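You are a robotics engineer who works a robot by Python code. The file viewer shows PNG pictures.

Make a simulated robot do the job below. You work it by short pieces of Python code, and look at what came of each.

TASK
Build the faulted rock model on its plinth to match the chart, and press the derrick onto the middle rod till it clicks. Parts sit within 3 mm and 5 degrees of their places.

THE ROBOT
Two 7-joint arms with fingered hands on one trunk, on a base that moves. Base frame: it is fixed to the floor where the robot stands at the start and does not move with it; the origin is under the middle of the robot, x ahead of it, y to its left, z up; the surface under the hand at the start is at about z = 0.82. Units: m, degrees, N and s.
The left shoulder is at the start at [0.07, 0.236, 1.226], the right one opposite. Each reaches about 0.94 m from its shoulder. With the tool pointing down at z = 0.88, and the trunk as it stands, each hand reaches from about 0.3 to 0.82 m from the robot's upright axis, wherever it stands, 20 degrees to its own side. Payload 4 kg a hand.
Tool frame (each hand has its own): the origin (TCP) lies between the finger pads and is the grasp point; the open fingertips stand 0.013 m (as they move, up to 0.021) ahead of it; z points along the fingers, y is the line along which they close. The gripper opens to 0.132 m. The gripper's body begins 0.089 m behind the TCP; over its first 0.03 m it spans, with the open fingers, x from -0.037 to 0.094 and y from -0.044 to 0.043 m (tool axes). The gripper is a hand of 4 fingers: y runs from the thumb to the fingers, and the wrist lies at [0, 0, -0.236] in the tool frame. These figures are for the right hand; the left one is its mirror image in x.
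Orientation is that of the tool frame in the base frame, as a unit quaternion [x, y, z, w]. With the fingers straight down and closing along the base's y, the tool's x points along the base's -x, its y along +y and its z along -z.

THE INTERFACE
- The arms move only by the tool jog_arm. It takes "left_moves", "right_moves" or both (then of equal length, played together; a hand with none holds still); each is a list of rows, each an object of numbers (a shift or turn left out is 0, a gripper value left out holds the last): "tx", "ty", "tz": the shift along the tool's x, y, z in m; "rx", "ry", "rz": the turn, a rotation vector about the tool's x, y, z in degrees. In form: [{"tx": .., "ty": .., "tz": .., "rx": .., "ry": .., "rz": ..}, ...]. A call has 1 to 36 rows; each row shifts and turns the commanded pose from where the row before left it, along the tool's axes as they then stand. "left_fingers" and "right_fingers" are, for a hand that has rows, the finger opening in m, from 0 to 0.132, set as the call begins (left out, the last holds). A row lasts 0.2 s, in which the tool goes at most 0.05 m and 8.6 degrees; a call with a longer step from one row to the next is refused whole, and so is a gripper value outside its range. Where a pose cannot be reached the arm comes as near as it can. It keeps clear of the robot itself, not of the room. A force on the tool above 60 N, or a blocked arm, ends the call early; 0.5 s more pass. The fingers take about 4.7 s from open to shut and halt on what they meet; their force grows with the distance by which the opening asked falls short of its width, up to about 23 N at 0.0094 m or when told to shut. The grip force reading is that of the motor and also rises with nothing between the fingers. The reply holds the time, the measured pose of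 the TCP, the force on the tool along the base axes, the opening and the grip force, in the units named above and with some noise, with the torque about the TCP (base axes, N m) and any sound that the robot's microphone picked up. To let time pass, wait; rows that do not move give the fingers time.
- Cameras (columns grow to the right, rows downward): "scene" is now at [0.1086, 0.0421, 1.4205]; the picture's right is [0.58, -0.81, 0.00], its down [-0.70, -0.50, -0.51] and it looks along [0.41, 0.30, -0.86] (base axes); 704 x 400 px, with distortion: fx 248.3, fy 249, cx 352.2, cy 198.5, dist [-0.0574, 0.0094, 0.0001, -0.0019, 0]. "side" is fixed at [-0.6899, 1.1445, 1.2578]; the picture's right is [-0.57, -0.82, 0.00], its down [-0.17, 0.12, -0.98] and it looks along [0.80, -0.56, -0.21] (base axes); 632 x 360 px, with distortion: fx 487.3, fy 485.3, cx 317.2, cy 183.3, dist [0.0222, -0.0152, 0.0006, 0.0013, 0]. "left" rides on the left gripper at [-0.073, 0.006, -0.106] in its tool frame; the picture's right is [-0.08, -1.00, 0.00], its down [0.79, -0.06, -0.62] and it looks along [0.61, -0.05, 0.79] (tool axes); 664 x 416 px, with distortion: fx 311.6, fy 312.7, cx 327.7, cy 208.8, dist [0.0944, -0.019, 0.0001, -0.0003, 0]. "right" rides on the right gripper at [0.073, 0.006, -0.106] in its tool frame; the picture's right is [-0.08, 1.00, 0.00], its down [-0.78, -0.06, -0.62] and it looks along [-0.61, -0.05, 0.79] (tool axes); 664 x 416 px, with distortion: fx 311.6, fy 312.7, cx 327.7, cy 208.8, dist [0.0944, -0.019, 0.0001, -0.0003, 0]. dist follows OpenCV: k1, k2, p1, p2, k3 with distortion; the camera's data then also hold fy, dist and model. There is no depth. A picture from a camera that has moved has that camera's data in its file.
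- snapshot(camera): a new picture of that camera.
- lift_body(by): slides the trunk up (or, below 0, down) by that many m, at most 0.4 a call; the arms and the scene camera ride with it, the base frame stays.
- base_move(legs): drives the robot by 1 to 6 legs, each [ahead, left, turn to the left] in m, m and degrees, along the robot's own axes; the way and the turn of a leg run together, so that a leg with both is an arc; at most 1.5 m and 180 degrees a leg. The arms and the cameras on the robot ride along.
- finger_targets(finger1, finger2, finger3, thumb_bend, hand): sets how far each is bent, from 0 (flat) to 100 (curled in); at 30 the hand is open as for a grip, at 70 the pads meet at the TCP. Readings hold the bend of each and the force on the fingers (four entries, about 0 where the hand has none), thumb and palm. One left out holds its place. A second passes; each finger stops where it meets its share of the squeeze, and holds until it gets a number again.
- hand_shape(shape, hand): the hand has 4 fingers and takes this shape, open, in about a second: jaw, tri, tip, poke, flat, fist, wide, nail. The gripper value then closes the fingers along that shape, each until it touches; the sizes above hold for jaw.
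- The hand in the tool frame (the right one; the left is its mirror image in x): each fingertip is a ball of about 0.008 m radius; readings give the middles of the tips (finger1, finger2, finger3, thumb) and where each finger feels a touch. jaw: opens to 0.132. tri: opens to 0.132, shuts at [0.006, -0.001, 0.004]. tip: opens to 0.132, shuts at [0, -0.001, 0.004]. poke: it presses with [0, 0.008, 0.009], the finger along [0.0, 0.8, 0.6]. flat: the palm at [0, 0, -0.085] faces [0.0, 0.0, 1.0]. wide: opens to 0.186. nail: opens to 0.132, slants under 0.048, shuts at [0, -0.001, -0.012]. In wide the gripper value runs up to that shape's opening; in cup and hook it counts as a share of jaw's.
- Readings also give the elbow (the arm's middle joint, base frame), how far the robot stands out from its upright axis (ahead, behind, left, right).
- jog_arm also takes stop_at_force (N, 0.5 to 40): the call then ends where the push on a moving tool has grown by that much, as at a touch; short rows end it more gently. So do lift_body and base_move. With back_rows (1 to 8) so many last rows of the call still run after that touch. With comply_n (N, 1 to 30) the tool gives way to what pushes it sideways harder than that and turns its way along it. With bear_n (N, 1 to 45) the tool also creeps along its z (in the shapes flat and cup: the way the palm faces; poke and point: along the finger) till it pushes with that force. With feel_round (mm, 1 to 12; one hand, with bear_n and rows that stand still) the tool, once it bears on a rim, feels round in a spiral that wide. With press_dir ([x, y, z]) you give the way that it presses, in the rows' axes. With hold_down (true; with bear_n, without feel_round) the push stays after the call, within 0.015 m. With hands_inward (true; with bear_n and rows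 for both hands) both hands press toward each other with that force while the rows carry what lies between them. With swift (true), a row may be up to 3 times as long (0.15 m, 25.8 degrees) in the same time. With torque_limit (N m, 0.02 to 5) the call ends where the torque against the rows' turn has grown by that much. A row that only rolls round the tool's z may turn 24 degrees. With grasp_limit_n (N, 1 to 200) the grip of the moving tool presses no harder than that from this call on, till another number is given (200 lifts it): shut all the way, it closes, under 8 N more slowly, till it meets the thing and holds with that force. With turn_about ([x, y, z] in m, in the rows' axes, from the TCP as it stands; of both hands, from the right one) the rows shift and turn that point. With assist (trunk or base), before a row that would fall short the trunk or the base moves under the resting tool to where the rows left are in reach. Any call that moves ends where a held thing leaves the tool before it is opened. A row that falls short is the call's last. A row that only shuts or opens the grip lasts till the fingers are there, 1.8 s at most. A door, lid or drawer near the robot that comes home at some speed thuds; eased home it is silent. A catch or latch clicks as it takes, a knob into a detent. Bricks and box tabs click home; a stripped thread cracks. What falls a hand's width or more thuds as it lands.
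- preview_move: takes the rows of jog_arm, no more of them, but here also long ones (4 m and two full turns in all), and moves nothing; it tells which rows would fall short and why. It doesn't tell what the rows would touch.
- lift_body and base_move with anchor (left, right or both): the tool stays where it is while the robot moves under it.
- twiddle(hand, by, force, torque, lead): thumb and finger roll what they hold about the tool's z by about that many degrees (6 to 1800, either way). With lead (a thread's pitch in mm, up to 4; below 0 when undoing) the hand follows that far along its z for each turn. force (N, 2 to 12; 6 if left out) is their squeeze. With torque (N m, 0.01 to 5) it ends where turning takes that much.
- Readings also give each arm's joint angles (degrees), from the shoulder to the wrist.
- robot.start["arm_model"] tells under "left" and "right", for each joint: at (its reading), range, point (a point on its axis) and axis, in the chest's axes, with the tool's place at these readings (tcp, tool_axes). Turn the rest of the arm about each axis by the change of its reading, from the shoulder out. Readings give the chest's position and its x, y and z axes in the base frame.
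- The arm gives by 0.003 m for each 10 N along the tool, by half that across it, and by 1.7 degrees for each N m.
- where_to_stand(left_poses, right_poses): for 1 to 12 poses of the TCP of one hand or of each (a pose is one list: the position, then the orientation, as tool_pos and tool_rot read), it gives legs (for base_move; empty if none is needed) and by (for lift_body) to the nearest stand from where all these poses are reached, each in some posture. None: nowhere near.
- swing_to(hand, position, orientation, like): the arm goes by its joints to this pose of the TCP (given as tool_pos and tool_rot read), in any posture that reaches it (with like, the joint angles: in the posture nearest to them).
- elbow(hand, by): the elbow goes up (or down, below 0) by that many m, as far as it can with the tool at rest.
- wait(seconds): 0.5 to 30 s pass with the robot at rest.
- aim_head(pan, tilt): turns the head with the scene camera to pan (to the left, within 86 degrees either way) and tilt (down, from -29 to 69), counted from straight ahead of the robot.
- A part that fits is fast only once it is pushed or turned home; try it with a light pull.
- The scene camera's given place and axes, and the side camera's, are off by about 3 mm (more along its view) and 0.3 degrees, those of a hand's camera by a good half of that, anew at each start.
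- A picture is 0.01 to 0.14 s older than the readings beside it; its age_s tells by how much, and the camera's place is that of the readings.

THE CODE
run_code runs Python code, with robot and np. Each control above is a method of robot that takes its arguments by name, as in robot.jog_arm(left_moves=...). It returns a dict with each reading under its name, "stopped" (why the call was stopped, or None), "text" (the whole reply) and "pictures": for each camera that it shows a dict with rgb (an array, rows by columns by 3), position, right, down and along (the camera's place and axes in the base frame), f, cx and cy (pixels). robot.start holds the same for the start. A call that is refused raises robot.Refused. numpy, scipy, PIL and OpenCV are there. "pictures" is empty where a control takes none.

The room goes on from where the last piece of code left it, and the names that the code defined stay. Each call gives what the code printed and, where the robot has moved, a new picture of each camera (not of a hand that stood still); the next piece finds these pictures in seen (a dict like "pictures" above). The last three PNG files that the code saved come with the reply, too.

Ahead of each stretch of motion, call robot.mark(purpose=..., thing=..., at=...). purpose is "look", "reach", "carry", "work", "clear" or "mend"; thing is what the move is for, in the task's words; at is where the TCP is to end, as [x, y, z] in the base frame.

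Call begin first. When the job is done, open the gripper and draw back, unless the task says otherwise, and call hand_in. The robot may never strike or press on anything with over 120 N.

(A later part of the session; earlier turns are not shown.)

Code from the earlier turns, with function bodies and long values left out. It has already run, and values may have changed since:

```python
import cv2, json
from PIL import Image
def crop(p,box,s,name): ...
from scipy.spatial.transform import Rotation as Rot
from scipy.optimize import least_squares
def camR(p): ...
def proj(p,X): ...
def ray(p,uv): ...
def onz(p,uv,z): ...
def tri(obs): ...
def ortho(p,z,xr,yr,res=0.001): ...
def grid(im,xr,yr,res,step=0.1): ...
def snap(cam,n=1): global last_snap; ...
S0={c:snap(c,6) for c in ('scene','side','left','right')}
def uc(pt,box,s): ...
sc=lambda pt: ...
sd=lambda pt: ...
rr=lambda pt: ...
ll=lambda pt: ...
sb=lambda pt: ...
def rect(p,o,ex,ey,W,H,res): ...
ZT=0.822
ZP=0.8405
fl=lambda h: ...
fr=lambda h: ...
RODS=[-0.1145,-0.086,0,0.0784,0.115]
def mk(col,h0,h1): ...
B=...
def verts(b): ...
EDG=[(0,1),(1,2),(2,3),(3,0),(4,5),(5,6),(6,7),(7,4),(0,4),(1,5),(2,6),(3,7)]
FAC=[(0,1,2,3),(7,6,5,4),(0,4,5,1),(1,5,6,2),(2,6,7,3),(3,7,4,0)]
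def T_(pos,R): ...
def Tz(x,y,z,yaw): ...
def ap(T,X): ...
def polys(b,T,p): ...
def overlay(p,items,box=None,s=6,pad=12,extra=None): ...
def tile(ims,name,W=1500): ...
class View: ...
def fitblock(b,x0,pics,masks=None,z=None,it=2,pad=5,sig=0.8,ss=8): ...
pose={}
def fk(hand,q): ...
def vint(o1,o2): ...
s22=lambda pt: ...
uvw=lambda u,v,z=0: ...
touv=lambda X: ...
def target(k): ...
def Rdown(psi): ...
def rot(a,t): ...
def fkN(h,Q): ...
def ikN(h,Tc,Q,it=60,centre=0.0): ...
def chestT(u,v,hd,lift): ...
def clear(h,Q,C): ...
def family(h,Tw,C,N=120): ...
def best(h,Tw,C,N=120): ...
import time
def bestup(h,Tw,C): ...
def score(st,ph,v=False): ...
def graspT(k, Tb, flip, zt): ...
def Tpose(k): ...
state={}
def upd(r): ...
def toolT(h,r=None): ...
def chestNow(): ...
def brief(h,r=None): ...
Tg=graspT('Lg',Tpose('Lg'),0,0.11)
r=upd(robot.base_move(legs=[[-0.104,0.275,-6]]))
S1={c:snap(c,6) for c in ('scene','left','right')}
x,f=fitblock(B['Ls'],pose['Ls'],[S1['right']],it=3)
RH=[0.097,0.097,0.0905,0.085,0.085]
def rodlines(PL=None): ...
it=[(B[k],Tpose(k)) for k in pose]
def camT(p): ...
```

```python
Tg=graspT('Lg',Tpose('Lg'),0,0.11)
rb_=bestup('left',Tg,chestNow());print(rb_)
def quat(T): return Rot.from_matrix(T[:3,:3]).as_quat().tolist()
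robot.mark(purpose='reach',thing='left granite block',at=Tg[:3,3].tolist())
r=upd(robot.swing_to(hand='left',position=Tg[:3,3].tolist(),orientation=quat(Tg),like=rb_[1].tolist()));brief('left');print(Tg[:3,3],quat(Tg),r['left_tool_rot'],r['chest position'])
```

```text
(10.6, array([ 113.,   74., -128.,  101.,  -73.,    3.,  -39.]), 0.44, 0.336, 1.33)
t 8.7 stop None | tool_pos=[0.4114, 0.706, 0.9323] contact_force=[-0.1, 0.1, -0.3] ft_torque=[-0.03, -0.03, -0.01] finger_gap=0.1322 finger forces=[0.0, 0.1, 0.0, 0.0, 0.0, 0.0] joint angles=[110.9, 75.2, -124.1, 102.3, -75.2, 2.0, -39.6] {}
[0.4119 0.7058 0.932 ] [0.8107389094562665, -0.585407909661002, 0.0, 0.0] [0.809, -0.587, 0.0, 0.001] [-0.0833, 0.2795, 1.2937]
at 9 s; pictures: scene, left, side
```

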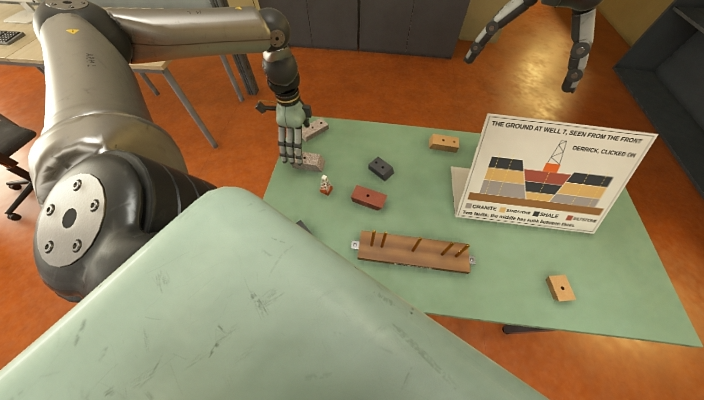

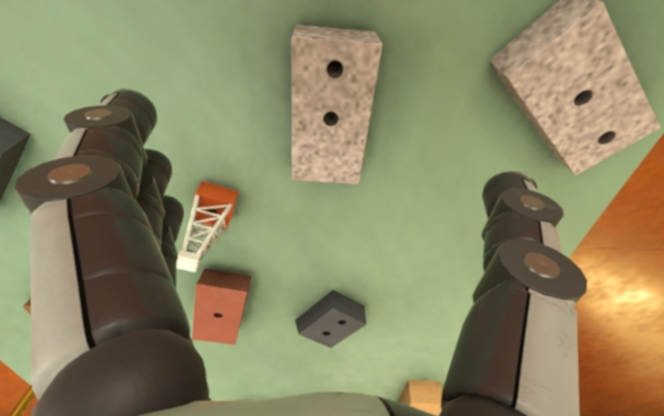

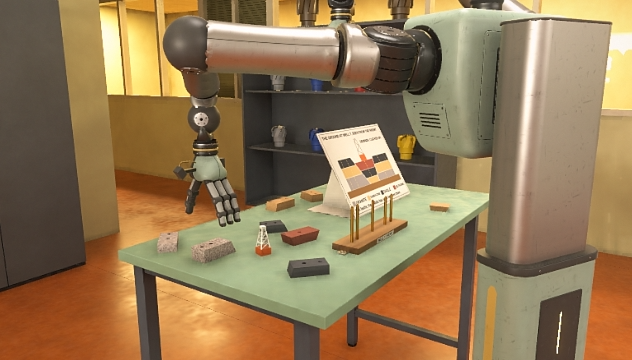

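```python
from scipy.ndimage import map_coordinates, gaussian_filter1d
L2=snap('left',4)
def vis_edges(b,T,p):
    Vv=ap(T,verts(b));c=Vv.mean(0);vis=[];cs=[]
    for f in FAC:
        q=Vv[list(f)];n=np.cross(q[1]-q[0],q[2]-q[1]);n/=np.linalg.norm(n);n*=np.sign(n@(q.mean(0)-c))
        d=np.array(p['position'])-q.mean(0);cs.append(n@d/np.linalg.norm(d))
    out=[]
    for e in EDG:
        fs=[i for i,f in enumerate(FAC) if e[0] in f and e[1] in f]
        if max(cs[i] for i in fs)>0.12 and not any(0<cs[i]<0.08 for i in fs): out.append((e,2 in fs))
    return out
def mpts(b,spec):
    # spec rows: kind(0 edge,1 hole), i, j/angle, t
    Vv=verts(b);spec=np.asarray(spec);X=np.zeros((len(spec),3));m=spec[:,0]==0
    i=spec[m,1].astype(int);j=spec[m,2].astype(int);X[m]=Vv[i]+(Vv[j]-Vv[i])*spec[m,3:4]
    if (~m).any():
        a=spec[~m,3];X[~m]=np.c_[b['holes'][spec[~m,1].astype(int)]+b['hr']*np.cos(a),b['hr']*np.sin(a),np.full(len(a),b['H'])]
    return X
def search(p,uv,tan,rad,along,mask=None,thr=4):
    im=p.get('_f')
    if im is None: im=p['_f']=p['rgb'].astype(np.float32)
    n=np.c_[-tan[:,1],tan[:,0]];out=[];h,w=im.shape[:2]
    for k in range(len(uv)):
        r_=rad[k] if np.ndim(rad) else rad;al=along[k] if np.ndim(along) else along
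        ts=np.arange(-r_-1.5,r_+1.51,0.25);ls=np.linspace(-al,al,5)
        G=uv[k]+ts[:,None,None]*n[k]+ls[None,:,None]*tan[k]
        if G[...,0].min()<1 or G[...,1].min()<1 or G[...,0].max()>w-2 or G[...,1].max()>h-2: continue
        if mask is not None and not mask[G[...,1].round().astype(int),G[...,0].round().astype(int)].all(): continue
        pr=cv2.remap(im,G[...,0].astype(np.float32),G[...,1].astype(np.float32),cv2.INTER_CUBIC).mean(1)
        g=np.linalg.norm(gaussian_filter1d(pr,2.0,axis=0,order=1),axis=1)*4
        i=6+np.argmax(g[6:-6]*np.exp(-0.25*(ts[6:-6]/r_)**2))
        while 6<i<len(g)-7 and max(g[i-1],g[i+1])>g[i]: i+=1 if g[i+1]>g[i-1] else -1
        if i<=6 or i>=len(g)-7 or g[i]<thr: continue
        t=ts[i]+0.25*0.5*(g[i-1]-g[i+1])/(g[i-1]-2*g[i]+g[i+1]-1e-9)
        out.append((k,*(uv[k]+t*n[k]),*n[k]))
    return np.array(out).reshape(-1,5)
def measure(b,T,p,rad=4,mask=None,toponly=False,holes=True):
    spec=[];al=[];rd=[];wt=[]
    uvV=proj(p,ap(T,verts(b)))
    if (uvV<-5000).any(): return None
    for e,bottom in vis_edges(b,T,p):
        if toponly and not(e[0] in FAC[4] and e[1] in FAC[4]): continue
        L=np.linalg.norm(uvV[e[0]]-uvV[e[1]]);n=int(np.clip(L/5,0,14))
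        for t in np.linspace(0.12,0.88,n) if n>1 else []: spec.append((0,e[0],e[1],t));al.append(min(3,L/n/2));rd.append(rad);wt.append(0.6 if bottom else 1)
    for i,s in enumerate(b['holes'] if holes else []):
        a=np.linspace(0,2*np.pi,14,endpoint=False);q=proj(p,ap(T,mpts(b,[(1,i,0,t) for t in a])));rp=np.linalg.norm(q-q.mean(0),axis=1).min()
        if rp>2:
            for t in a: spec.append((1,i,0,t));al.append(0.6);rd.append(min(rad,max(1.5,rp*0.8)));wt.append(0.8)
    if not spec: return None
    spec=np.array(spec,float);uv=proj(p,ap(T,mpts(b,spec)));tan=proj(p,ap(T,mpts(b,spec+[0,0,0,0.01])))-uv;tan/=np.linalg.norm(tan,axis=1,keepdims=True)
    o=search(p,uv,tan,rd,al,mask)
    if len(o)<4:return None
    k=o[:,0].astype(int)
    return dict(spec=spec[k],uv=o[:,1:3],n=o[:,3:5],w=np.array(wt)[k])
def mres(b,T,p,m): return ((proj(p,ap(T,mpts(b,m['spec'])))-m['uv'])*m['n']).sum(1)*m['w']
def dT(d): return T_(np.array(d[:3])/1000,Rot.from_rotvec(np.radians(d[3:6])).as_matrix())
def efit(b,T,p,free=(0,1,5),rads=(10,6,3,2.5),mask=None,prior=None,**kw):
    T0=T;d=np.zeros(6);free=list(free)
    for rad in rads:
        m=measure(b,T,p,rad,mask,**kw)
        def f(x):
            dd=np.zeros(6);dd[free]=x;r=mres(b,T0@dT(dd),p,m)
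            return r if prior is None else np.r_[r,x/np.array(prior)*0.3]
        r=least_squares(f,d[free],loss='soft_l1' if rad>4 else 'cauchy',f_scale=0.6);d[free]=r.x;T=T0@dT(d)
    return T,d,(len(r.fun),round(float(np.median(np.abs(r.fun))),2))
def xyyaw(T): return np.array([T[0,3],T[1,3],np.degrees(np.arctan2(T[1,0],T[0,0]))])
it=[]
for k in('Lg','Rg','Lh','Mt'):
    T,d,q=efit(B[k],Tpose(k),L2);print(k,d,q,efit(B[k],T,L2,free=(0,1,2,5),rads=(3,2))[1:]);it.append((B[k],T))
Image.fromarray(overlay(L2,it,(150,0,664,360),3)).save('a.png')
```

```text
Lg [-2.8013 -0.0249  0.      0.      0.     -0.2512] (85, 0.49) (array([-0.4325, -0.1322,  3.216 ,  0.    ,  0.    , -0.0644]), (81, 0.23))
Rg [-4.0021  1.719   0.      0.      0.      0.3112] (100, 0.75) (array([-3.198 , -1.2416,  4.1275,  0.    ,  0.    , -0.3846]), (112, 0.27))
Lh [-4.5549 -5.633   0.      0.      0.     -0.2202] (81, 0.31) (array([ 4.7909,  4.4185, -4.2848,  0.    ,  0.    , -0.2973]), (77, 0.29))
Mt [ 9.4537 -0.1433  0.      0.      0.     -0.0187] (51, 0.27) (array([-10.7992,   1.9334,  -7.5694,   0.    ,   0.    ,   0.1601]), (53, 0.21))
at 9 s; pictures: a.png
```

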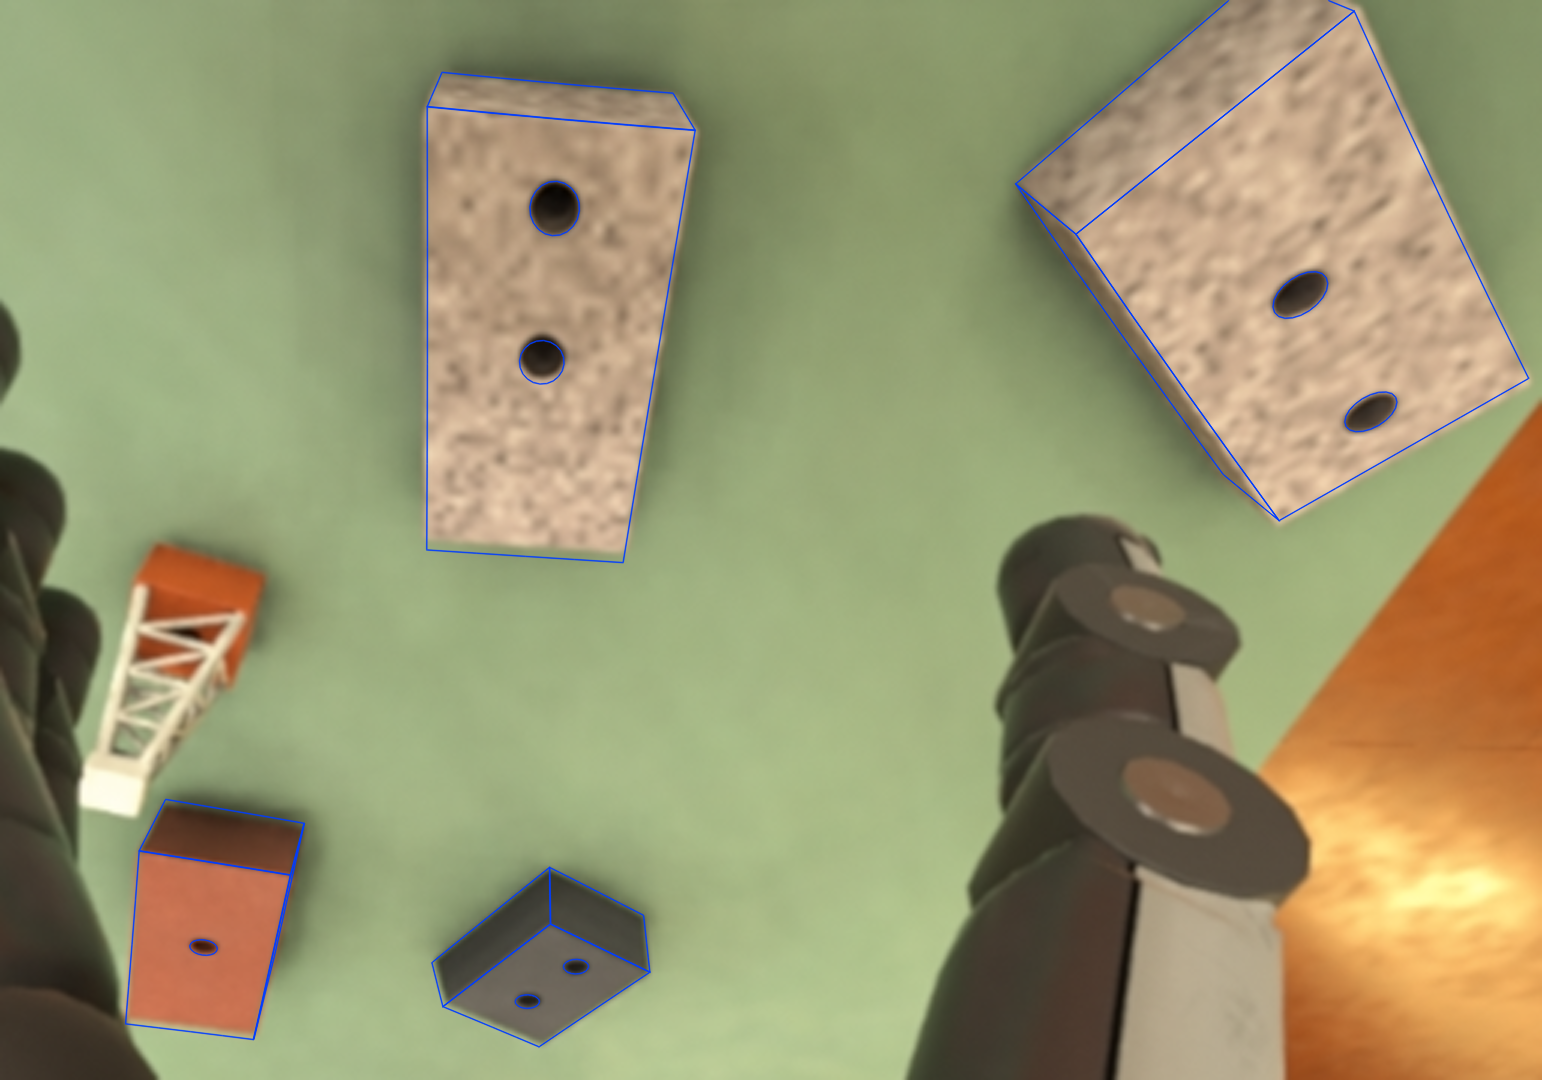

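```python
SH0=dict(dep=46,hr=4.5,eL=-128.5,eR=129.5,fL=-23,sL=46.67,fR=29.3,sR=25.6,g=0.4,r0=-114.5,r1=-86,r3=78.4,r4=115,hLg=34,hRg=22,hs=29.5,hh=23.5,hMs=19,hMt=26.5,ZT=822)
SHs=dict(dep=2,hr=.5,eL=1,eR=1,fL=1,sL=1.5,fR=1,sR=1.5,g=1,r0=.7,r1=.7,r3=.7,r4=.7,hLg=.8,hRg=.8,hs=.6,hh=.6,hMs=.8,hMt=.8,ZT=4)
SH=dict(SH0)
def build(S):
    S={k:v/1000 for k,v in S.items()};fl=lambda h:S['fL']-h*S['sL']*10;fr=lambda h:S['fR']+h*S['sR']*10;g=S['g'];out={}
    for col,hs,ks in(('L',(S['hLg'],S['hs'],S['hh']),'gsh'),('R',(S['hRg'],S['hs'],S['hh']),'gsh'),('M',(S['hMs'],S['hh'],S['hMt']),'sht')):
        h0=0
        for H,k in zip(hs,ks):
            h1=h0+H
            if col=='L': prof=[(S['eL'],h0),(fl(h0)-g,h0),(fl(h1)-g,h1),(S['eL'],h1)];holes=[S['r0'],S['r1']]
            if col=='R': prof=[(fr(h0)+g,h0),(S['eR'],h0),(S['eR'],h1),(fr(h1)+g,h1)];holes=[S['r3'],S['r4']]
            if col=='M': prof=[(fl(h0)+g,h0),(fr(h0)-g,h0),(fr(h1)-g,h1),(fl(h1)+g,h1)];holes=[0]
            s0=float(np.mean(holes));out[col+k]=dict(prof=np.array(prof)-[s0,h0],holes=np.array(holes)-s0,s0=s0,h0=h0,H=H,dep=S['dep'],hr=S['hr'],col=col);h0=h1
    out['D']=dict(B['D'],h0=h0)
    return out
MOUNT={c:np.zeros(6) for c in('scene','side','left','right')}
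def adj(p,d):
    T=camT(p)@dT(d);q=dict(p);q.update(position=T[:3,3],right=T[:3,0],down=T[:3,1],along=T[:3,2]);return q
PICS={'sc0':('scene',S0['scene']),'sc1':('scene',S1['scene']),'sd':('side',S0['side']),'l0':('left',S0['left']),'l1':('left',S1['left']),'l2':('left',L2),'r1':('right',S1['right'])}
OBS=[];ims=[]
def addobs(pn,k,T0=None,rads=(4,3,2),key=None,free=(0,1,5),mask=None,**kw):
    p=PICS[pn][1];T0=Tpose(k) if T0 is None else T0
    T,d,q=efit(B[k],T0,p,rads=rads,free=free,mask=mask,**kw);T,d2,q=efit(B[k],T,p,rads=(2.5,),free=(0,1,2,5),prior=(5,5,5,5),mask=mask,**kw)
    OBS[:]=[o for o in OBS if (o[0],o[2])!=(pn,key or k)]
    OBS.append((pn,k,key or k,measure(B[k],T,p,2.5 if pn[0] in 'lr' else 1.8,mask,**kw)));print(pn,k,d[[0,1,5]].round(1),q)
    o=overlay(p,[(B[k],T)],s=1,pad=6);return overlay(p,[(B[k],T)],s=max(2,int(260/max(o.shape[:2]))),pad=6)
for pn,ks in(('sc0','Lg Rg Lh Mt Ms'),('sc1','Lg Rg Lh Mt Ms Rs'),('sd','Lg Rg Mt Ms Rh Rs'),('l0','Rh'),('l1','Rh')):
    for k in ks.split(): ims.append(addobs(pn,k,rads=(2.5,2,2) if pn[0]=='s' else (4,3,2)))
for k in('Lg','Rg','Lh','Mt'):ims.append(addobs('l2',k,rads=(10,6,3)))
for k in('Rs','Lh','Ms'):ims.append(addobs('r1',k,T0=Tz(-.005,0,0,0)@Tpose(k),rads=(4,3,2)))
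tile(ims,'a.png')
```

```text
sc0 Lg [ 0.  -0.3 -0.5] (27, 0.15)
sc0 Rg [-12.5   0.2   0.1] (19, 0.15)
sc0 Lh [-0.3  0.4 -0.9] (17, 0.1)
sc0 Mt [-0.4 -0.5 -0. ] (22, 0.14)
sc0 Ms [-0.2 -0.4 -0.4] (20, 0.33)
sc1 Lg [-0.6  0.7 -0.6] (26, 0.15)
sc1 Rg [-0.4  1.2  1.1] (19, 0.14)
sc1 Lh [ 0.2  1.2 -0.1] (20, 0.1)
sc1 Mt [ 0.5 -0.9  0.2] (25, 0.24)
sc1 Ms [-0.9 -2.5 -0.2] (24, 0.33)
sc1 Rs [ 4.5 -0.  -0.8] (18, 0.2)
sd Lg [-0.8  1.7  1.5] (31, 0.14)
sd Rg [ 5.1  1.5 -2.7] (15, 0.2)
sd Mt [ 1.4 -3.5 -0.1] (25, 0.09)
Traceback (most recent call last):
  File "code18", line 24, in addobs
    T,d,q=efit(B[k],T0,p,rads=rads,free=free,mask=mask,**kw);T,d2,q=efit(B[k],T,p,rads=(2.5,),free=(0,1,2,5),prior=(5,5,5,5),mask=mask,**kw)
                                                                    ~~~~^^^^^^^^^^^^^^^^^^^^^^^^^^^^^^^^^^^^^^^^^^^^^^^^^^^^^^^^^^^^^^^^^^^^
  File "code17", line 66, in efit
    r=least_squares(f,d[free],loss='soft_l1' if rad>4 else 'cauchy',f_scale=0.6);d[free]=r.x;T=T0@dT(d)
  File "code17", line 64, in f
    dd=np.zeros(6);dd[free]=x;r=mres(b,T0@dT(dd),p,m)
                                ~~~~^^^^^^^^^^^^^^^^^
  File "code17", line 57, in mres
    def mres(b,T,p,m): return ((proj(p,ap(T,mpts(b,m['spec'])))-m['uv'])*m['n']).sum(1)*m['w']
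                                                   ~^^^^^^^^
TypeError: 'NoneType' object is not subscriptable
at 9 s; pictures: none, as the robot has not moved
```

```python
OBS=[];ims=[]
def addobs(pn,k,T0=None,rads=(4,3,2),key=None,free=(0,1,5),mask=None,**kw):
    c,p=PICS[pn];p=adj(p,MOUNT[c]);T0=Tpose(k) if T0 is None else T0
    T,d,q=efit(B[k],T0,p,rads=rads,free=free,mask=mask,prior=[2 if pn[0]=='s' else 8]*len(free),**kw)
    if pn[0]!='s': T,d2,q=efit(B[k],T,p,rads=(2.5,),free=(0,1,2,5),prior=(3,3,3,3),mask=mask,**kw)
    OBS[:]=[o for o in OBS if (o[0],o[2])!=(pn,key or k)]
    OBS.append((pn,k,key or k,measure(B[k],T,p,2.5 if pn[0] in 'lr' else 1.6,mask,**kw)));print(pn,k,d[[0,1,5]].round(1),q)
    o=overlay(p,[(B[k],T)],s=1,pad=6);return overlay(p,[(B[k],T)],s=max(2,int(260/max(o.shape[:2]))),pad=6)
for pn,ks in(('sc0','Lg Rg Lh Mt Ms'),('sc1','Lg Rg Lh Mt Ms Rs'),('sd','Lg Mt Rh'),('l0','Rh'),('l1','Rh')):
    for k in ks.split(): ims.append(addobs(pn,k,rads=(2.5,2,2) if pn[0]=='s' else (4,3,2)))
for k in('Lg','Rg','Lh','Mt'):ims.append(addobs('l2',k,rads=(10,6,3)))
for k in('Rs','Lh','Ms'):ims.append(addobs('r1',k,T0=Tz(-.005,0,0,0)@Tpose(k),rads=(5,3,2)))
tile(ims,'a.png')
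def BA(shape=True,verbose=True):
    global ZT
    keys=sorted({o[2] for o in OBS});pns=sorted({o[0] for o in OBS});cams=list(MOUNT);sk=list(SH0)
    x0=np.r_[[SH[k] for k in sk],np.concatenate([MOUNT[c] for c in cams]),np.concatenate([pose[k]*[1000,1000,1] for k in keys]),np.zeros(6*len(pns))]
    a=len(sk);b_=a+24;c_=b_+3*len(keys)
    ms=np.concatenate([np.array([3,3,4,.3,.3,.3])*(1 if c[0]=='s' else 0.6) for c in cams])
    def f(x):
        S=dict(zip(sk,x[:a]));BB=build(S);M=x[a:b_].reshape(-1,6);Pq=x[b_:c_].reshape(-1,3);N=x[c_:].reshape(-1,6)
        pp={pn:adj(PICS[pn][1],M[cams.index(PICS[pn][0])]+N[i]) for i,pn in enumerate(pns)};r=[]
        for pn,k,key,m in OBS:
            q=Pq[keys.index(key)];z=S['ZT']/1000
            e=mres(BB[k],Tz(q[0]/1000,q[1]/1000,z,q[2]),pp[pn],m)/0.6
            r.append(np.sign(e)*np.sqrt(np.log1p(e*e)))
        r+=[(x[:a]-[SH0[k] for k in sk])/[SHs[k] for k in sk],x[a:b_]/ms,(N/[.3,.3,.3,.06,.06,.06]).ravel()]
        return np.concatenate(r)
    r=least_squares(f,x0,max_nfev=25,x_scale='jac');x=r.x;sd_=np.sqrt(np.diag(np.linalg.inv(r.jac.T@r.jac)))
    SH.update(zip(sk,x[:a]));B.update(build(SH));ZT=SH['ZT']/1000
    for i,c in enumerate(cams):MOUNT[c]=x[a+6*i:a+6*i+6]
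    for i,k in enumerate(keys):pose[k]=x[b_+3*i:b_+3*i+3]/[1000,1000,1]
    if verbose:
        print({k:round(float(v),2) for k,v in SH.items()},'rms',np.sqrt(np.mean(r.fun**2)),'sdZ',sd_[a-1])
        for i,c in enumerate(cams):print(c,MOUNT[c].round(2),sd_[a+6*i:a+6*i+6].round(2))
        for i,pn in enumerate(pns):print(pn,x[c_+6*i:c_+6*i+6].round(2))
        print({k:pose[k].round(4).tolist() for k in keys})
t0=time.time();BA();print(time.time()-t0)
```

```text
sc0 Lg [-0.  -0.3 -0.5] (25, 0.12)
sc0 Rg [-0.   0.2  0.2] (18, 0.14)
sc0 Lh [-0.3  0.3 -0.6] (17, 0.09)
sc0 Mt [-0.3 -0.5 -0. ] (21, 0.12)
sc0 Ms [-0.2 -0.4 -0.3] (23, 0.33)
sc1 Lg [-0.6  0.6 -0.4] (25, 0.14)
sc1 Rg [-0.3  1.1  0.8] (18, 0.15)
sc1 Lh [ 0.2  1.1 -0. ] (19, 0.15)
sc1 Mt [ 0.5 -0.9  0.2] (24, 0.24)
sc1 Ms [-0.9 -2.5 -0.2] (23, 0.33)
sc1 Rs [ 0.   0.1 -0.5] (17, 0.21)
sd Lg [-0.8  1.6  1.4] (31, 0.17)
sd Mt [ 1.3 -3.3  0.2] (24, 0.16)
sd Rh [-2.9  0.2  0.8] (26, 0.1)
l0 Rh [-0.1 -0.4  0.1] (73, 0.24)
l1 Rh [-2.1 -3.7 -0.2] (78, 0.1)
l2 Lg [-2.9 -0.1 -0.3] (89, 0.3)
l2 Rg [-4.   1.7  0.3] (104, 0.26)
l2 Lh [-4.6 -5.6 -0.1] (85, 0.32)
l2 Mt [ 9.6 -0.1 -0.3] (54, 0.21)
r1 Rs [-3.7 -2.5 -0.5] (58, 0.3)
r1 Lh [0.8 0.5 0.2] (59, 0.21)
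r1 Ms [-0.   0.8  0.4] (13, 0.03)
{'dep': 47.77, 'hr': 4.22, 'eL': -127.81, 'eR': 131.55, 'fL': -23.1, 'sL': 47.34, 'fR': 28.08, 'sR': 26.22, 'g': 0.24, 'r0': -113.94, 'r1': -85.99, 'r3': 77.93, 'r4': 115.7, 'hLg': 34.11, 'hRg': 21.62, 'hs': 29.2, 'hh': 23.17, 'hMs': 18.44, 'hMt': 25.77, 'ZT': 820.08} rms 0.3836708344846753 sdZ 1.6162316638095415
scene [-0.18  1.36  1.76 -0.06 -0.22  0.12] [1.91 1.85 2.1  0.13 0.12 0.12]
side [-0.34  0.58 -1.58 -0.13  0.08  0.14] [2.7  2.55 3.25 0.13 0.14 0.15]
left [-0.54  0.1  -1.65 -0.07 -0.08 -0.23] [0.98 1.33 1.3  0.11 0.11 0.11]
right [ 0.93  1.08  0.83 -0.06  0.03  0.05] [1.46 1.39 1.68 0.14 0.15 0.14]
l0 [-0.15  0.11  0.01 -0.04 -0.05 -0.02]
l1 [ 0.16 -0.06 -0.1   0.03  0.07  0.02]
l2 [-0.02 -0.05  0.07 -0.   -0.03 -0.02]
r1 [ 0.03  0.03  0.01 -0.01  0.    0.01]
sc0 [ 0.01  0.01 -0.03  0.    0.    0.01]
sc1 [-0.01  0.01  0.04 -0.01 -0.01 -0.01]
sd [-0.    0.01 -0.01 -0.01  0.    0.01]
{'Lg': [0.4079, 0.7174, -71.7817], 'Lh': [0.512, 0.478, -105.5311], 'Ms': [0.3888, -0.1136, 32.0298], 'Mt': [0.388, 0.4584, -263.6479], 'Rg': [0.5682, 0.7609, -21.175], 'Rh': [0.1856, 0.5521, -110.5735], 'Rs': [0.7217, 0.3103, -72.7335]}
4.192925930023193
at 9 s; pictures: a.png
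```

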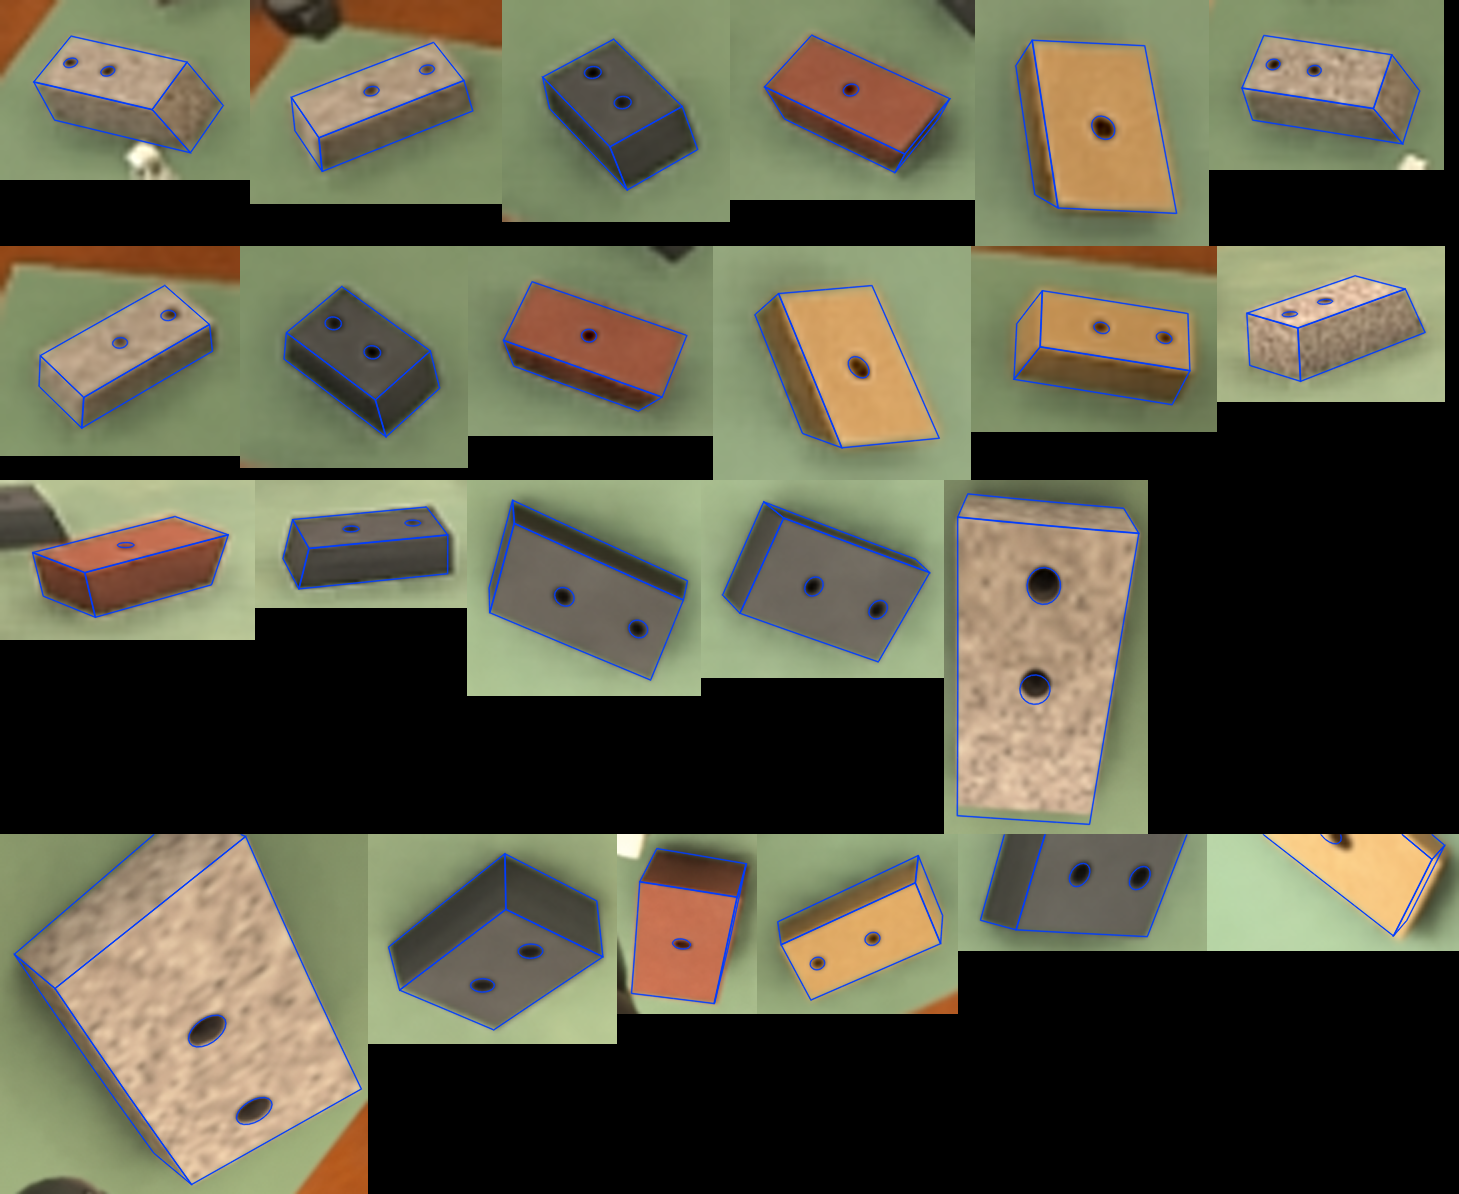

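```python
OBS[:]=[o for o in OBS if (o[0],o[1])!=('r1','Ms')]
import io,contextlib
def remeasure():
    with contextlib.redirect_stdout(io.StringIO()):
        for pn,k,key,m in list(OBS): addobs(pn,k,rads=(2.5,2),mask=MASKS.get(pn))
MASKS={}
remeasure();BA()
def curve(P_,rad=0.05):
    P_=[np.array(p,float) for p in P_];out=[P_[0]]
    for i in range(1,len(P_)-1):
        a,b,c=P_[i-1],P_[i],P_[i+1];r_=rad[i-1] if np.ndim(rad) else rad
        la,lc=np.linalg.norm(a-b),np.linalg.norm(c-b)
        p0=b+(a-b)*min(1 if i==1 else 0.5,r_/la);p2=b+(c-b)*min(1 if i==len(P_)-2 else 0.5,r_/lc)
        out+=[(1-t)**2*p0+2*t*(1-t)*b+t*t*p2 for t in np.linspace(0,1,12)]
    out.append(P_[-1]);out=np.array(out);s=np.r_[0,np.cumsum(np.linalg.norm(np.diff(out,axis=0),axis=1))]
    return out,s
def ease(t,a=0.25):
    t=np.clip(t,0,1);v=1/(1-a)
    return np.where(t<a,v*t*t/(2*a),np.where(t>1-a,1-v*(1-t)**2/(2*a),v*(t-a/2)))
def plan(T0,T1,via=(),rad=0.05,v=0.042,w=8.0,turn=None,span=(0,1),nmin=1,a=0.22):
    pts,s=curve([T0[:3,3],*via,T1[:3,3]],rad)
    Rd=Rot.from_matrix(T1[:3,:3]@T0[:3,:3].T)
    ps=lambda T:np.degrees(np.arctan2(T[1,1],T[0,1]))
    dz=(ps(T1)-ps(T0)+180)%360-180
    if turn is not None: dz+=360*round((turn-dz)/360)
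    rest=(Rot.from_matrix(T0[:3,:3]).inv()*Rot.from_euler('z',-dz,degrees=True)*Rot.from_matrix(T1[:3,:3])).as_rotvec()
    ang=np.hypot(dz,np.degrees(np.linalg.norm(rest)))
    n=int(max(nmin,np.ceil(s[-1]/v/(1-a)),np.ceil(ang/w/(1-0.12)/(span[1]-span[0]))))
    out=[]
    for t in np.arange(1,n+1)/n:
        d=float(ease(t,a))*s[-1];f=float(ease((t-span[0])/(span[1]-span[0]),0.12))
        R=Rot.from_euler('z',dz*f,degrees=True).as_matrix()@T0[:3,:3]@Rot.from_rotvec(rest*f).as_matrix()
        out.append(T_([np.interp(d,s,pts[:,i]) for i in range(3)],R))
    return out
def rows(T0,Ts):
    out=[]
    for T in Ts:
        D=np.linalg.inv(T0)@T;rv=np.degrees(Rot.from_matrix(D[:3,:3]).as_rotvec())
        out.append(dict(zip(('tx','ty','tz','rx','ry','rz'),[round(float(x),6) for x in(*D[:3,3],*rv)])));T0=T
    return out
def jog(h,Ts,fingers=None,T0=None,**kw):
    R_=rows(toolT(h) if T0 is None else T0,Ts)
    while R_:
        a={h+'_moves':R_[:36]};R_=R_[36:]
        if fingers is not None:a[h+'_fingers']=fingers
        r=upd(robot.jog_arm(**a,**kw))
        if r['stopped']:break
    brief(h);E=np.linalg.inv(Ts[-1])@toolT(h);print('  err mm',(E[:3,3]*1000).round(1),'deg',np.degrees(Rot.from_matrix(E[:3,:3]).as_rotvec()).round(2),'rows',len(Ts))
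    return r
def preview(h,Ts,T0=None):
    if len(Ts)>36: Ts=Ts[(len(Ts)-1)%2::2]
    r=robot.preview_move(**{h+'_moves':rows(toolT(h) if T0 is None else T0,Ts)});print(r['text']);return r
Tg=graspT('Lg',Tpose('Lg'),0,0.031)
Ts=plan(toolT('left'),Tg,v=0.012)
preview('left',Ts)
robot.mark(purpose='reach',thing='left granite block',at=Tg[:3,3].tolist())
r=jog('left',Ts,fingers=0.072);print(r['left_fingertips'],r['left_bend'])
```

```text
{'dep': 47.82, 'hr': 4.3, 'eL': -127.77, 'eR': 131.61, 'fL': -23.51, 'sL': 46.93, 'fR': 27.99, 'sR': 26.25, 'g': 0.34, 'r0': -113.84, 'r1': -85.87, 'r3': 77.97, 'r4': 115.75, 'hLg': 34.03, 'hRg': 21.66, 'hs': 29.08, 'hh': 23.19, 'hMs': 18.47, 'hMt': 25.79, 'ZT': 820.1} rms 0.37874095855740364 sdZ 1.6294725118430498
scene [ 0.26  0.67  1.26 -0.11 -0.25  0.1 ] [1.97 2.02 2.37 0.14 0.12 0.12]
side [-0.49  0.56 -1.46 -0.13  0.08  0.12] [2.7  2.55 3.26 0.13 0.14 0.15]
left [-0.48  0.33 -1.76 -0.05 -0.07 -0.22] [1.1  1.33 1.3  0.1  0.11 0.11]
right [ 0.96  0.79  1.34 -0.07  0.04  0.07] [1.47 1.49 1.77 0.14 0.15 0.15]
l0 [-0.14  0.12  0.01 -0.04 -0.04 -0.02]
l1 [ 0.14 -0.06 -0.1   0.03  0.06  0.01]
l2 [-0.02 -0.05  0.06  0.   -0.03 -0.02]
r1 [ 0.03  0.02  0.02 -0.01  0.    0.01]
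sc0 [ 0.02  0.   -0.04  0.    0.01  0.01]
sc1 [-0.02  0.    0.05 -0.01 -0.02 -0.01]
sd [-0.    0.01 -0.01 -0.01  0.    0.  ]
{'Lg': [0.408, 0.7174, -71.8066], 'Lh': [0.5121, 0.4779, -105.4961], 'Ms': [0.3895, -0.1139, 31.9199], 'Mt': [0.388, 0.4586, -263.6584], 'Rg': [0.5685, 0.7609, -21.1989], 'Rh': [0.1856, 0.5519, -110.5675], 'Rs': [0.7216, 0.3104, -72.6832]}
every row is in reach
left fingertips at the last pose, as now bent (base frame): [[0.333, 0.707, 0.846], [0.34, 0.685, 0.845], [0.348, 0.663, 0.845], [0.482, 0.732, 0.847]]
t 11.0 stop None | tool_pos=[0.4179, 0.7053, 0.8628] contact_force=[0.8, -3.1, 26.0] ft_torque=[0.48, -1.35, -0.14] finger_gap=0.0732 finger forces=[0.0, 0.0, 0.1, 0.0, 25.8, 0.0] joint angles=[98.2, 73.7, -122.6, 99.0, -62.9, -3.5, -40.8] {}
  err mm [  5.7  -6.6 -11.7] deg [ 2.97  0.39 -0.2 ] rows 9
[[-0.0231, 0.0434, 0.0055], [0.0002, 0.0431, 0.0048], [0.0229, 0.0433, 0.005], [0.0002, -0.0498, 0.0025]] [49.0, 49.0, 49.0, 49.0]
at 11 s; pictures: scene, left, side
```

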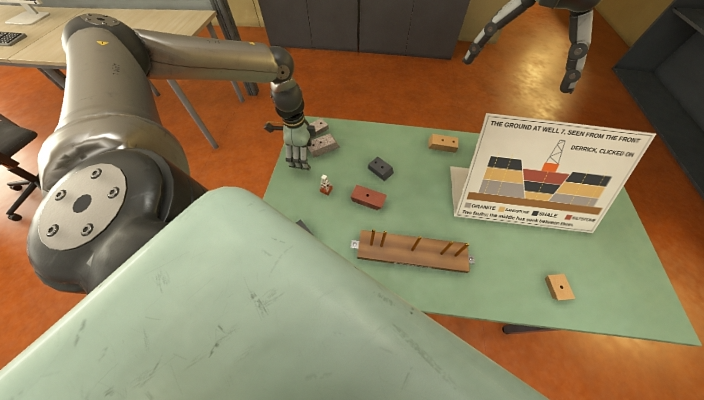

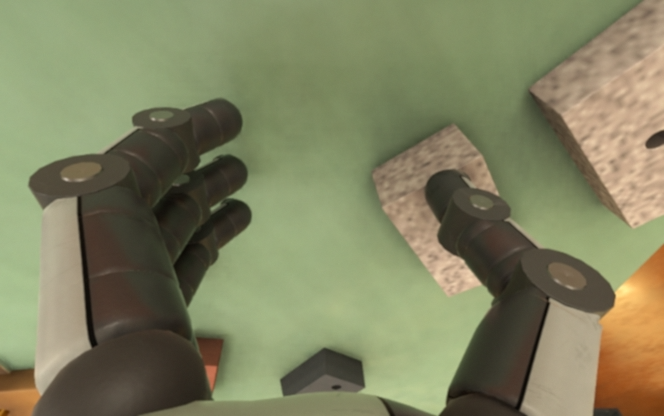

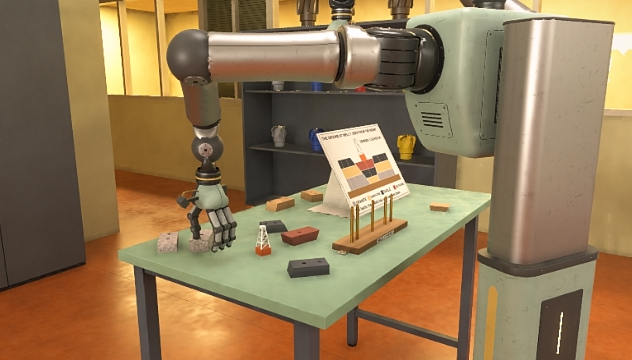

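```python
print(r['text'])
M3={c:snap(c,4) for c in('left','scene','side')}
it=[(B[k],Tpose(k)) for k in('Lg','Rg','Lh','Mt')]
Image.fromarray(overlay(adj(M3['left'],MOUNT['left']),it,(0,0,664,416),2)).save('a.png')
tile([overlay(adj(M3['scene'],MOUNT['scene']),it,(260,100,400,220),5),overlay(adj(M3['side'],MOUNT['side']),it,(140,170,290,280),5)],'b.png')
print(rows(Ts[0],Ts[1:]))
```

```text
time: 11.0
left_tool_pos: [0.4179, 0.7053, 0.8628]
left_tool_rot: [0.811, -0.585, 0.018, -0.019]
left_contact_force: [0.8, -3.1, 26.0]
left_ft_torque: [0.48, -1.35, -0.14]
left_finger_gap: 0.0732
left_finger_force: 0.1
left_shape: jaw
left_bend: [49.0, 49.0, 49.0, 49.0]
left_finger forces: [0.0, 0.0, 0.1, 0.0, 25.8, 0.0]
left_fingertips: [[-0.0231, 0.0434, 0.0055], [0.0002, 0.0431, 0.0048], [0.0229, 0.0433, 0.005], [0.0002, -0.0498, 0.0025]]
left_touch: [-, -, -, [-0.0018, -0.0561, 0.0123]]
left_joint angles: [98.2, 73.7, -122.6, 99.0, -62.9, -3.5, -40.8]
left_elbow: [0.1692, 0.8121, 1.2944]
right_tool_pos: [0.4715, 0.2534, 1.2712]
right_tool_rot: [0.056, 0.998, 0.0, 0.0]
right_contact_force: [0.1, 1.0, 0.6]
right_ft_torque: [-0.02, 0.0, 0.0]
right_finger_gap: 0.1321
right_finger_force: 0.0
right_shape: jaw
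right_bend: [30.0, 30.0, 30.0, 30.0]
right_finger forces: [0.1, 0.1, 0.0, 0.1, 0.0, 0.0]
right_fingertips: [[0.0226, 0.074, 0.0056], [0.0002, 0.0748, 0.0047], [-0.0226, 0.0745, 0.0052], [-0.0001, -0.0755, 0.0036]]
right_joint angles: [137.9, -14.3, -128.4, 55.2, -83.4, 65.6, 56.0]
right_elbow: [0.2042, 0.1194, 1.5275]
left joints allow a turn about the tool's z of: [130.0, -210.0]
trunk travel left (down, up): [-0.775, 0.165]
robot x, y, heading: [-0.0889, 0.2803, -6.7]
stands out: [0.612, 0.288, 0.633, 0.306]
chest position: [-0.0869, 0.277, 1.2954]
chest axes: [[0.9935, -0.1138, -0.0012], [0.1139, 0.9935, 0.0002], [0.0012, -0.0004, 1.0]]
head pan, tilt: [35.5, 59.2]
[{'tx': -0.000331, 'ty': 5.8e-05, 'tz': 0.008761, 'rx': 0.011697, 'ry': -0.008454, 'rz': -0.015326}, {'tx': -0.000436, 'ty': 7.9e-05, 'tz': 0.011566, 'rx': 0.01173, 'ry': -0.008482, 'rz': -0.015372}, {'tx': -0.000434, 'ty': 8.1e-05, 'tz': 0.011567, 'rx': 0.011728, 'ry': -0.008486, 'rz': -0.015372}, {'tx': -0.000432, 'ty': 8.4e-05, 'tz': 0.011567, 'rx': 0.011725, 'ry': -0.008489, 'rz': -0.015372}, {'tx': -0.000431, 'ty': 8.6e-05, 'tz': 0.011567, 'rx': 0.011723, 'ry': -0.008492, 'rz': -0.015372}, {'tx': -0.000429, 'ty': 8.8e-05, 'tz': 0.011567, 'rx': 0.011721, 'ry': -0.008495, 'rz': -0.015372}, {'tx': -0.000324, 'ty': 6.8e-05, 'tz': 0.008761, 'rx': 0.011684, 'ry': -0.008473, 'rz': -0.015326}, {'tx': -0.000107, 'ty': 2.3e-05, 'tz': 0.002921, 'rx': 0.005424, 'ry': -0.003935, 'rz': -0.007116}]
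at 11 s; pictures: a.png, b.png
```

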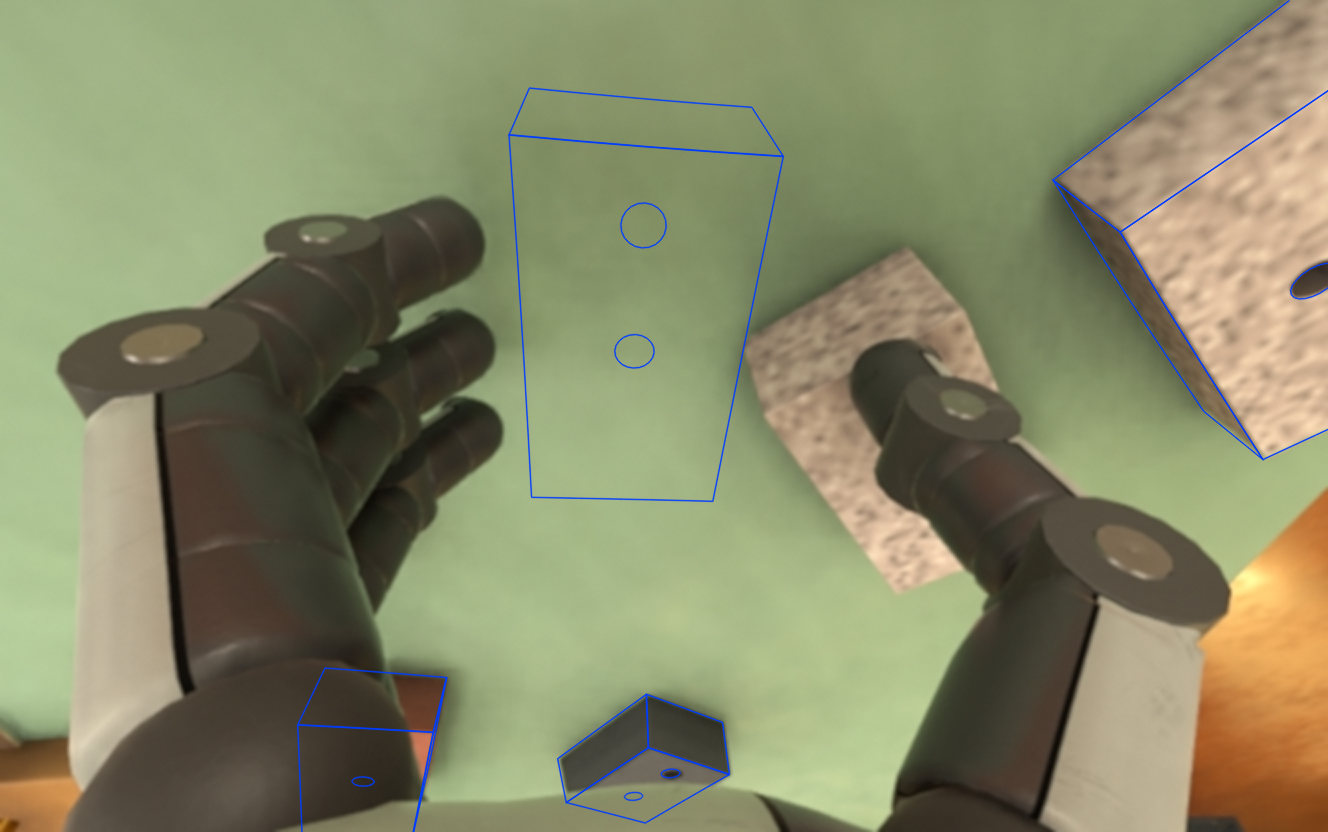

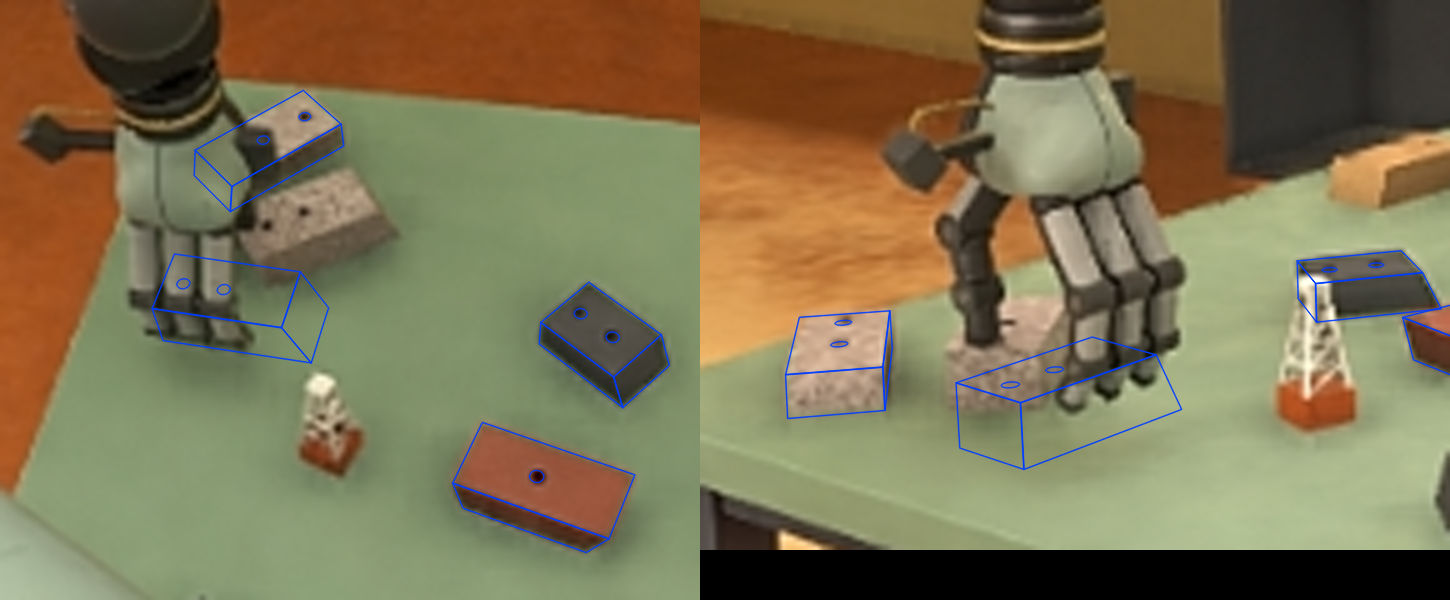

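```python
ps=adj(M3['scene'],MOUNT['scene'])
h1,h2=onz(ps,[uc((267,225),(260,100),5),uc((304,211),(260,100),5)],ZT+0.034)
x0=np.r_[(h1+h2)[:2]/2,np.degrees(np.arctan2(*(h2-h1)[[1,0]]))];print(x0,np.linalg.norm(h2-h1))
pose['Lg0']=pose['Lg'].copy();OBS[:]=[(a,b,'Lg0' if c=='Lg' else c,d) for a,b,c,d in OBS]
T,d,q=efit(B['Lg'],Tz(x0[0],x0[1],ZT,x0[2]),ps,rads=(2,2),prior=(2,2,4));print(xyyaw(T),q);pose['Lg']=xyyaw(T)
it=[(B[k],Tpose(k)) for k in('Lg','Rg')]
tile([overlay(ps,it,(260,100,400,220),5),overlay(adj(M3['left'],MOUNT['left']),it,(300,0,664,330),2)],'a.png')
Tg=graspT('Lg',Tpose('Lg'),0,0.028);print(ap(np.linalg.inv(Tg)@Tpose('Rg'),verts(B['Rg'])))
```

```text
[  0.4851   0.7025 -33.6273] 0.027635464148078114
[  0.4833   0.7032 -33.4467] (21, 0.21)
[[-0.0314 -0.0582  0.028 ]
 [ 0.0695 -0.0801  0.028 ]
 [ 0.0695 -0.0801  0.0063]
 [-0.0259 -0.0594  0.0063]
 [-0.0416 -0.1049  0.028 ]
 [ 0.0593 -0.1269  0.028 ]
 [ 0.0593 -0.1269  0.0063]
 [-0.036  -0.1062  0.0063]]
at 11 s; pictures: a.png
```

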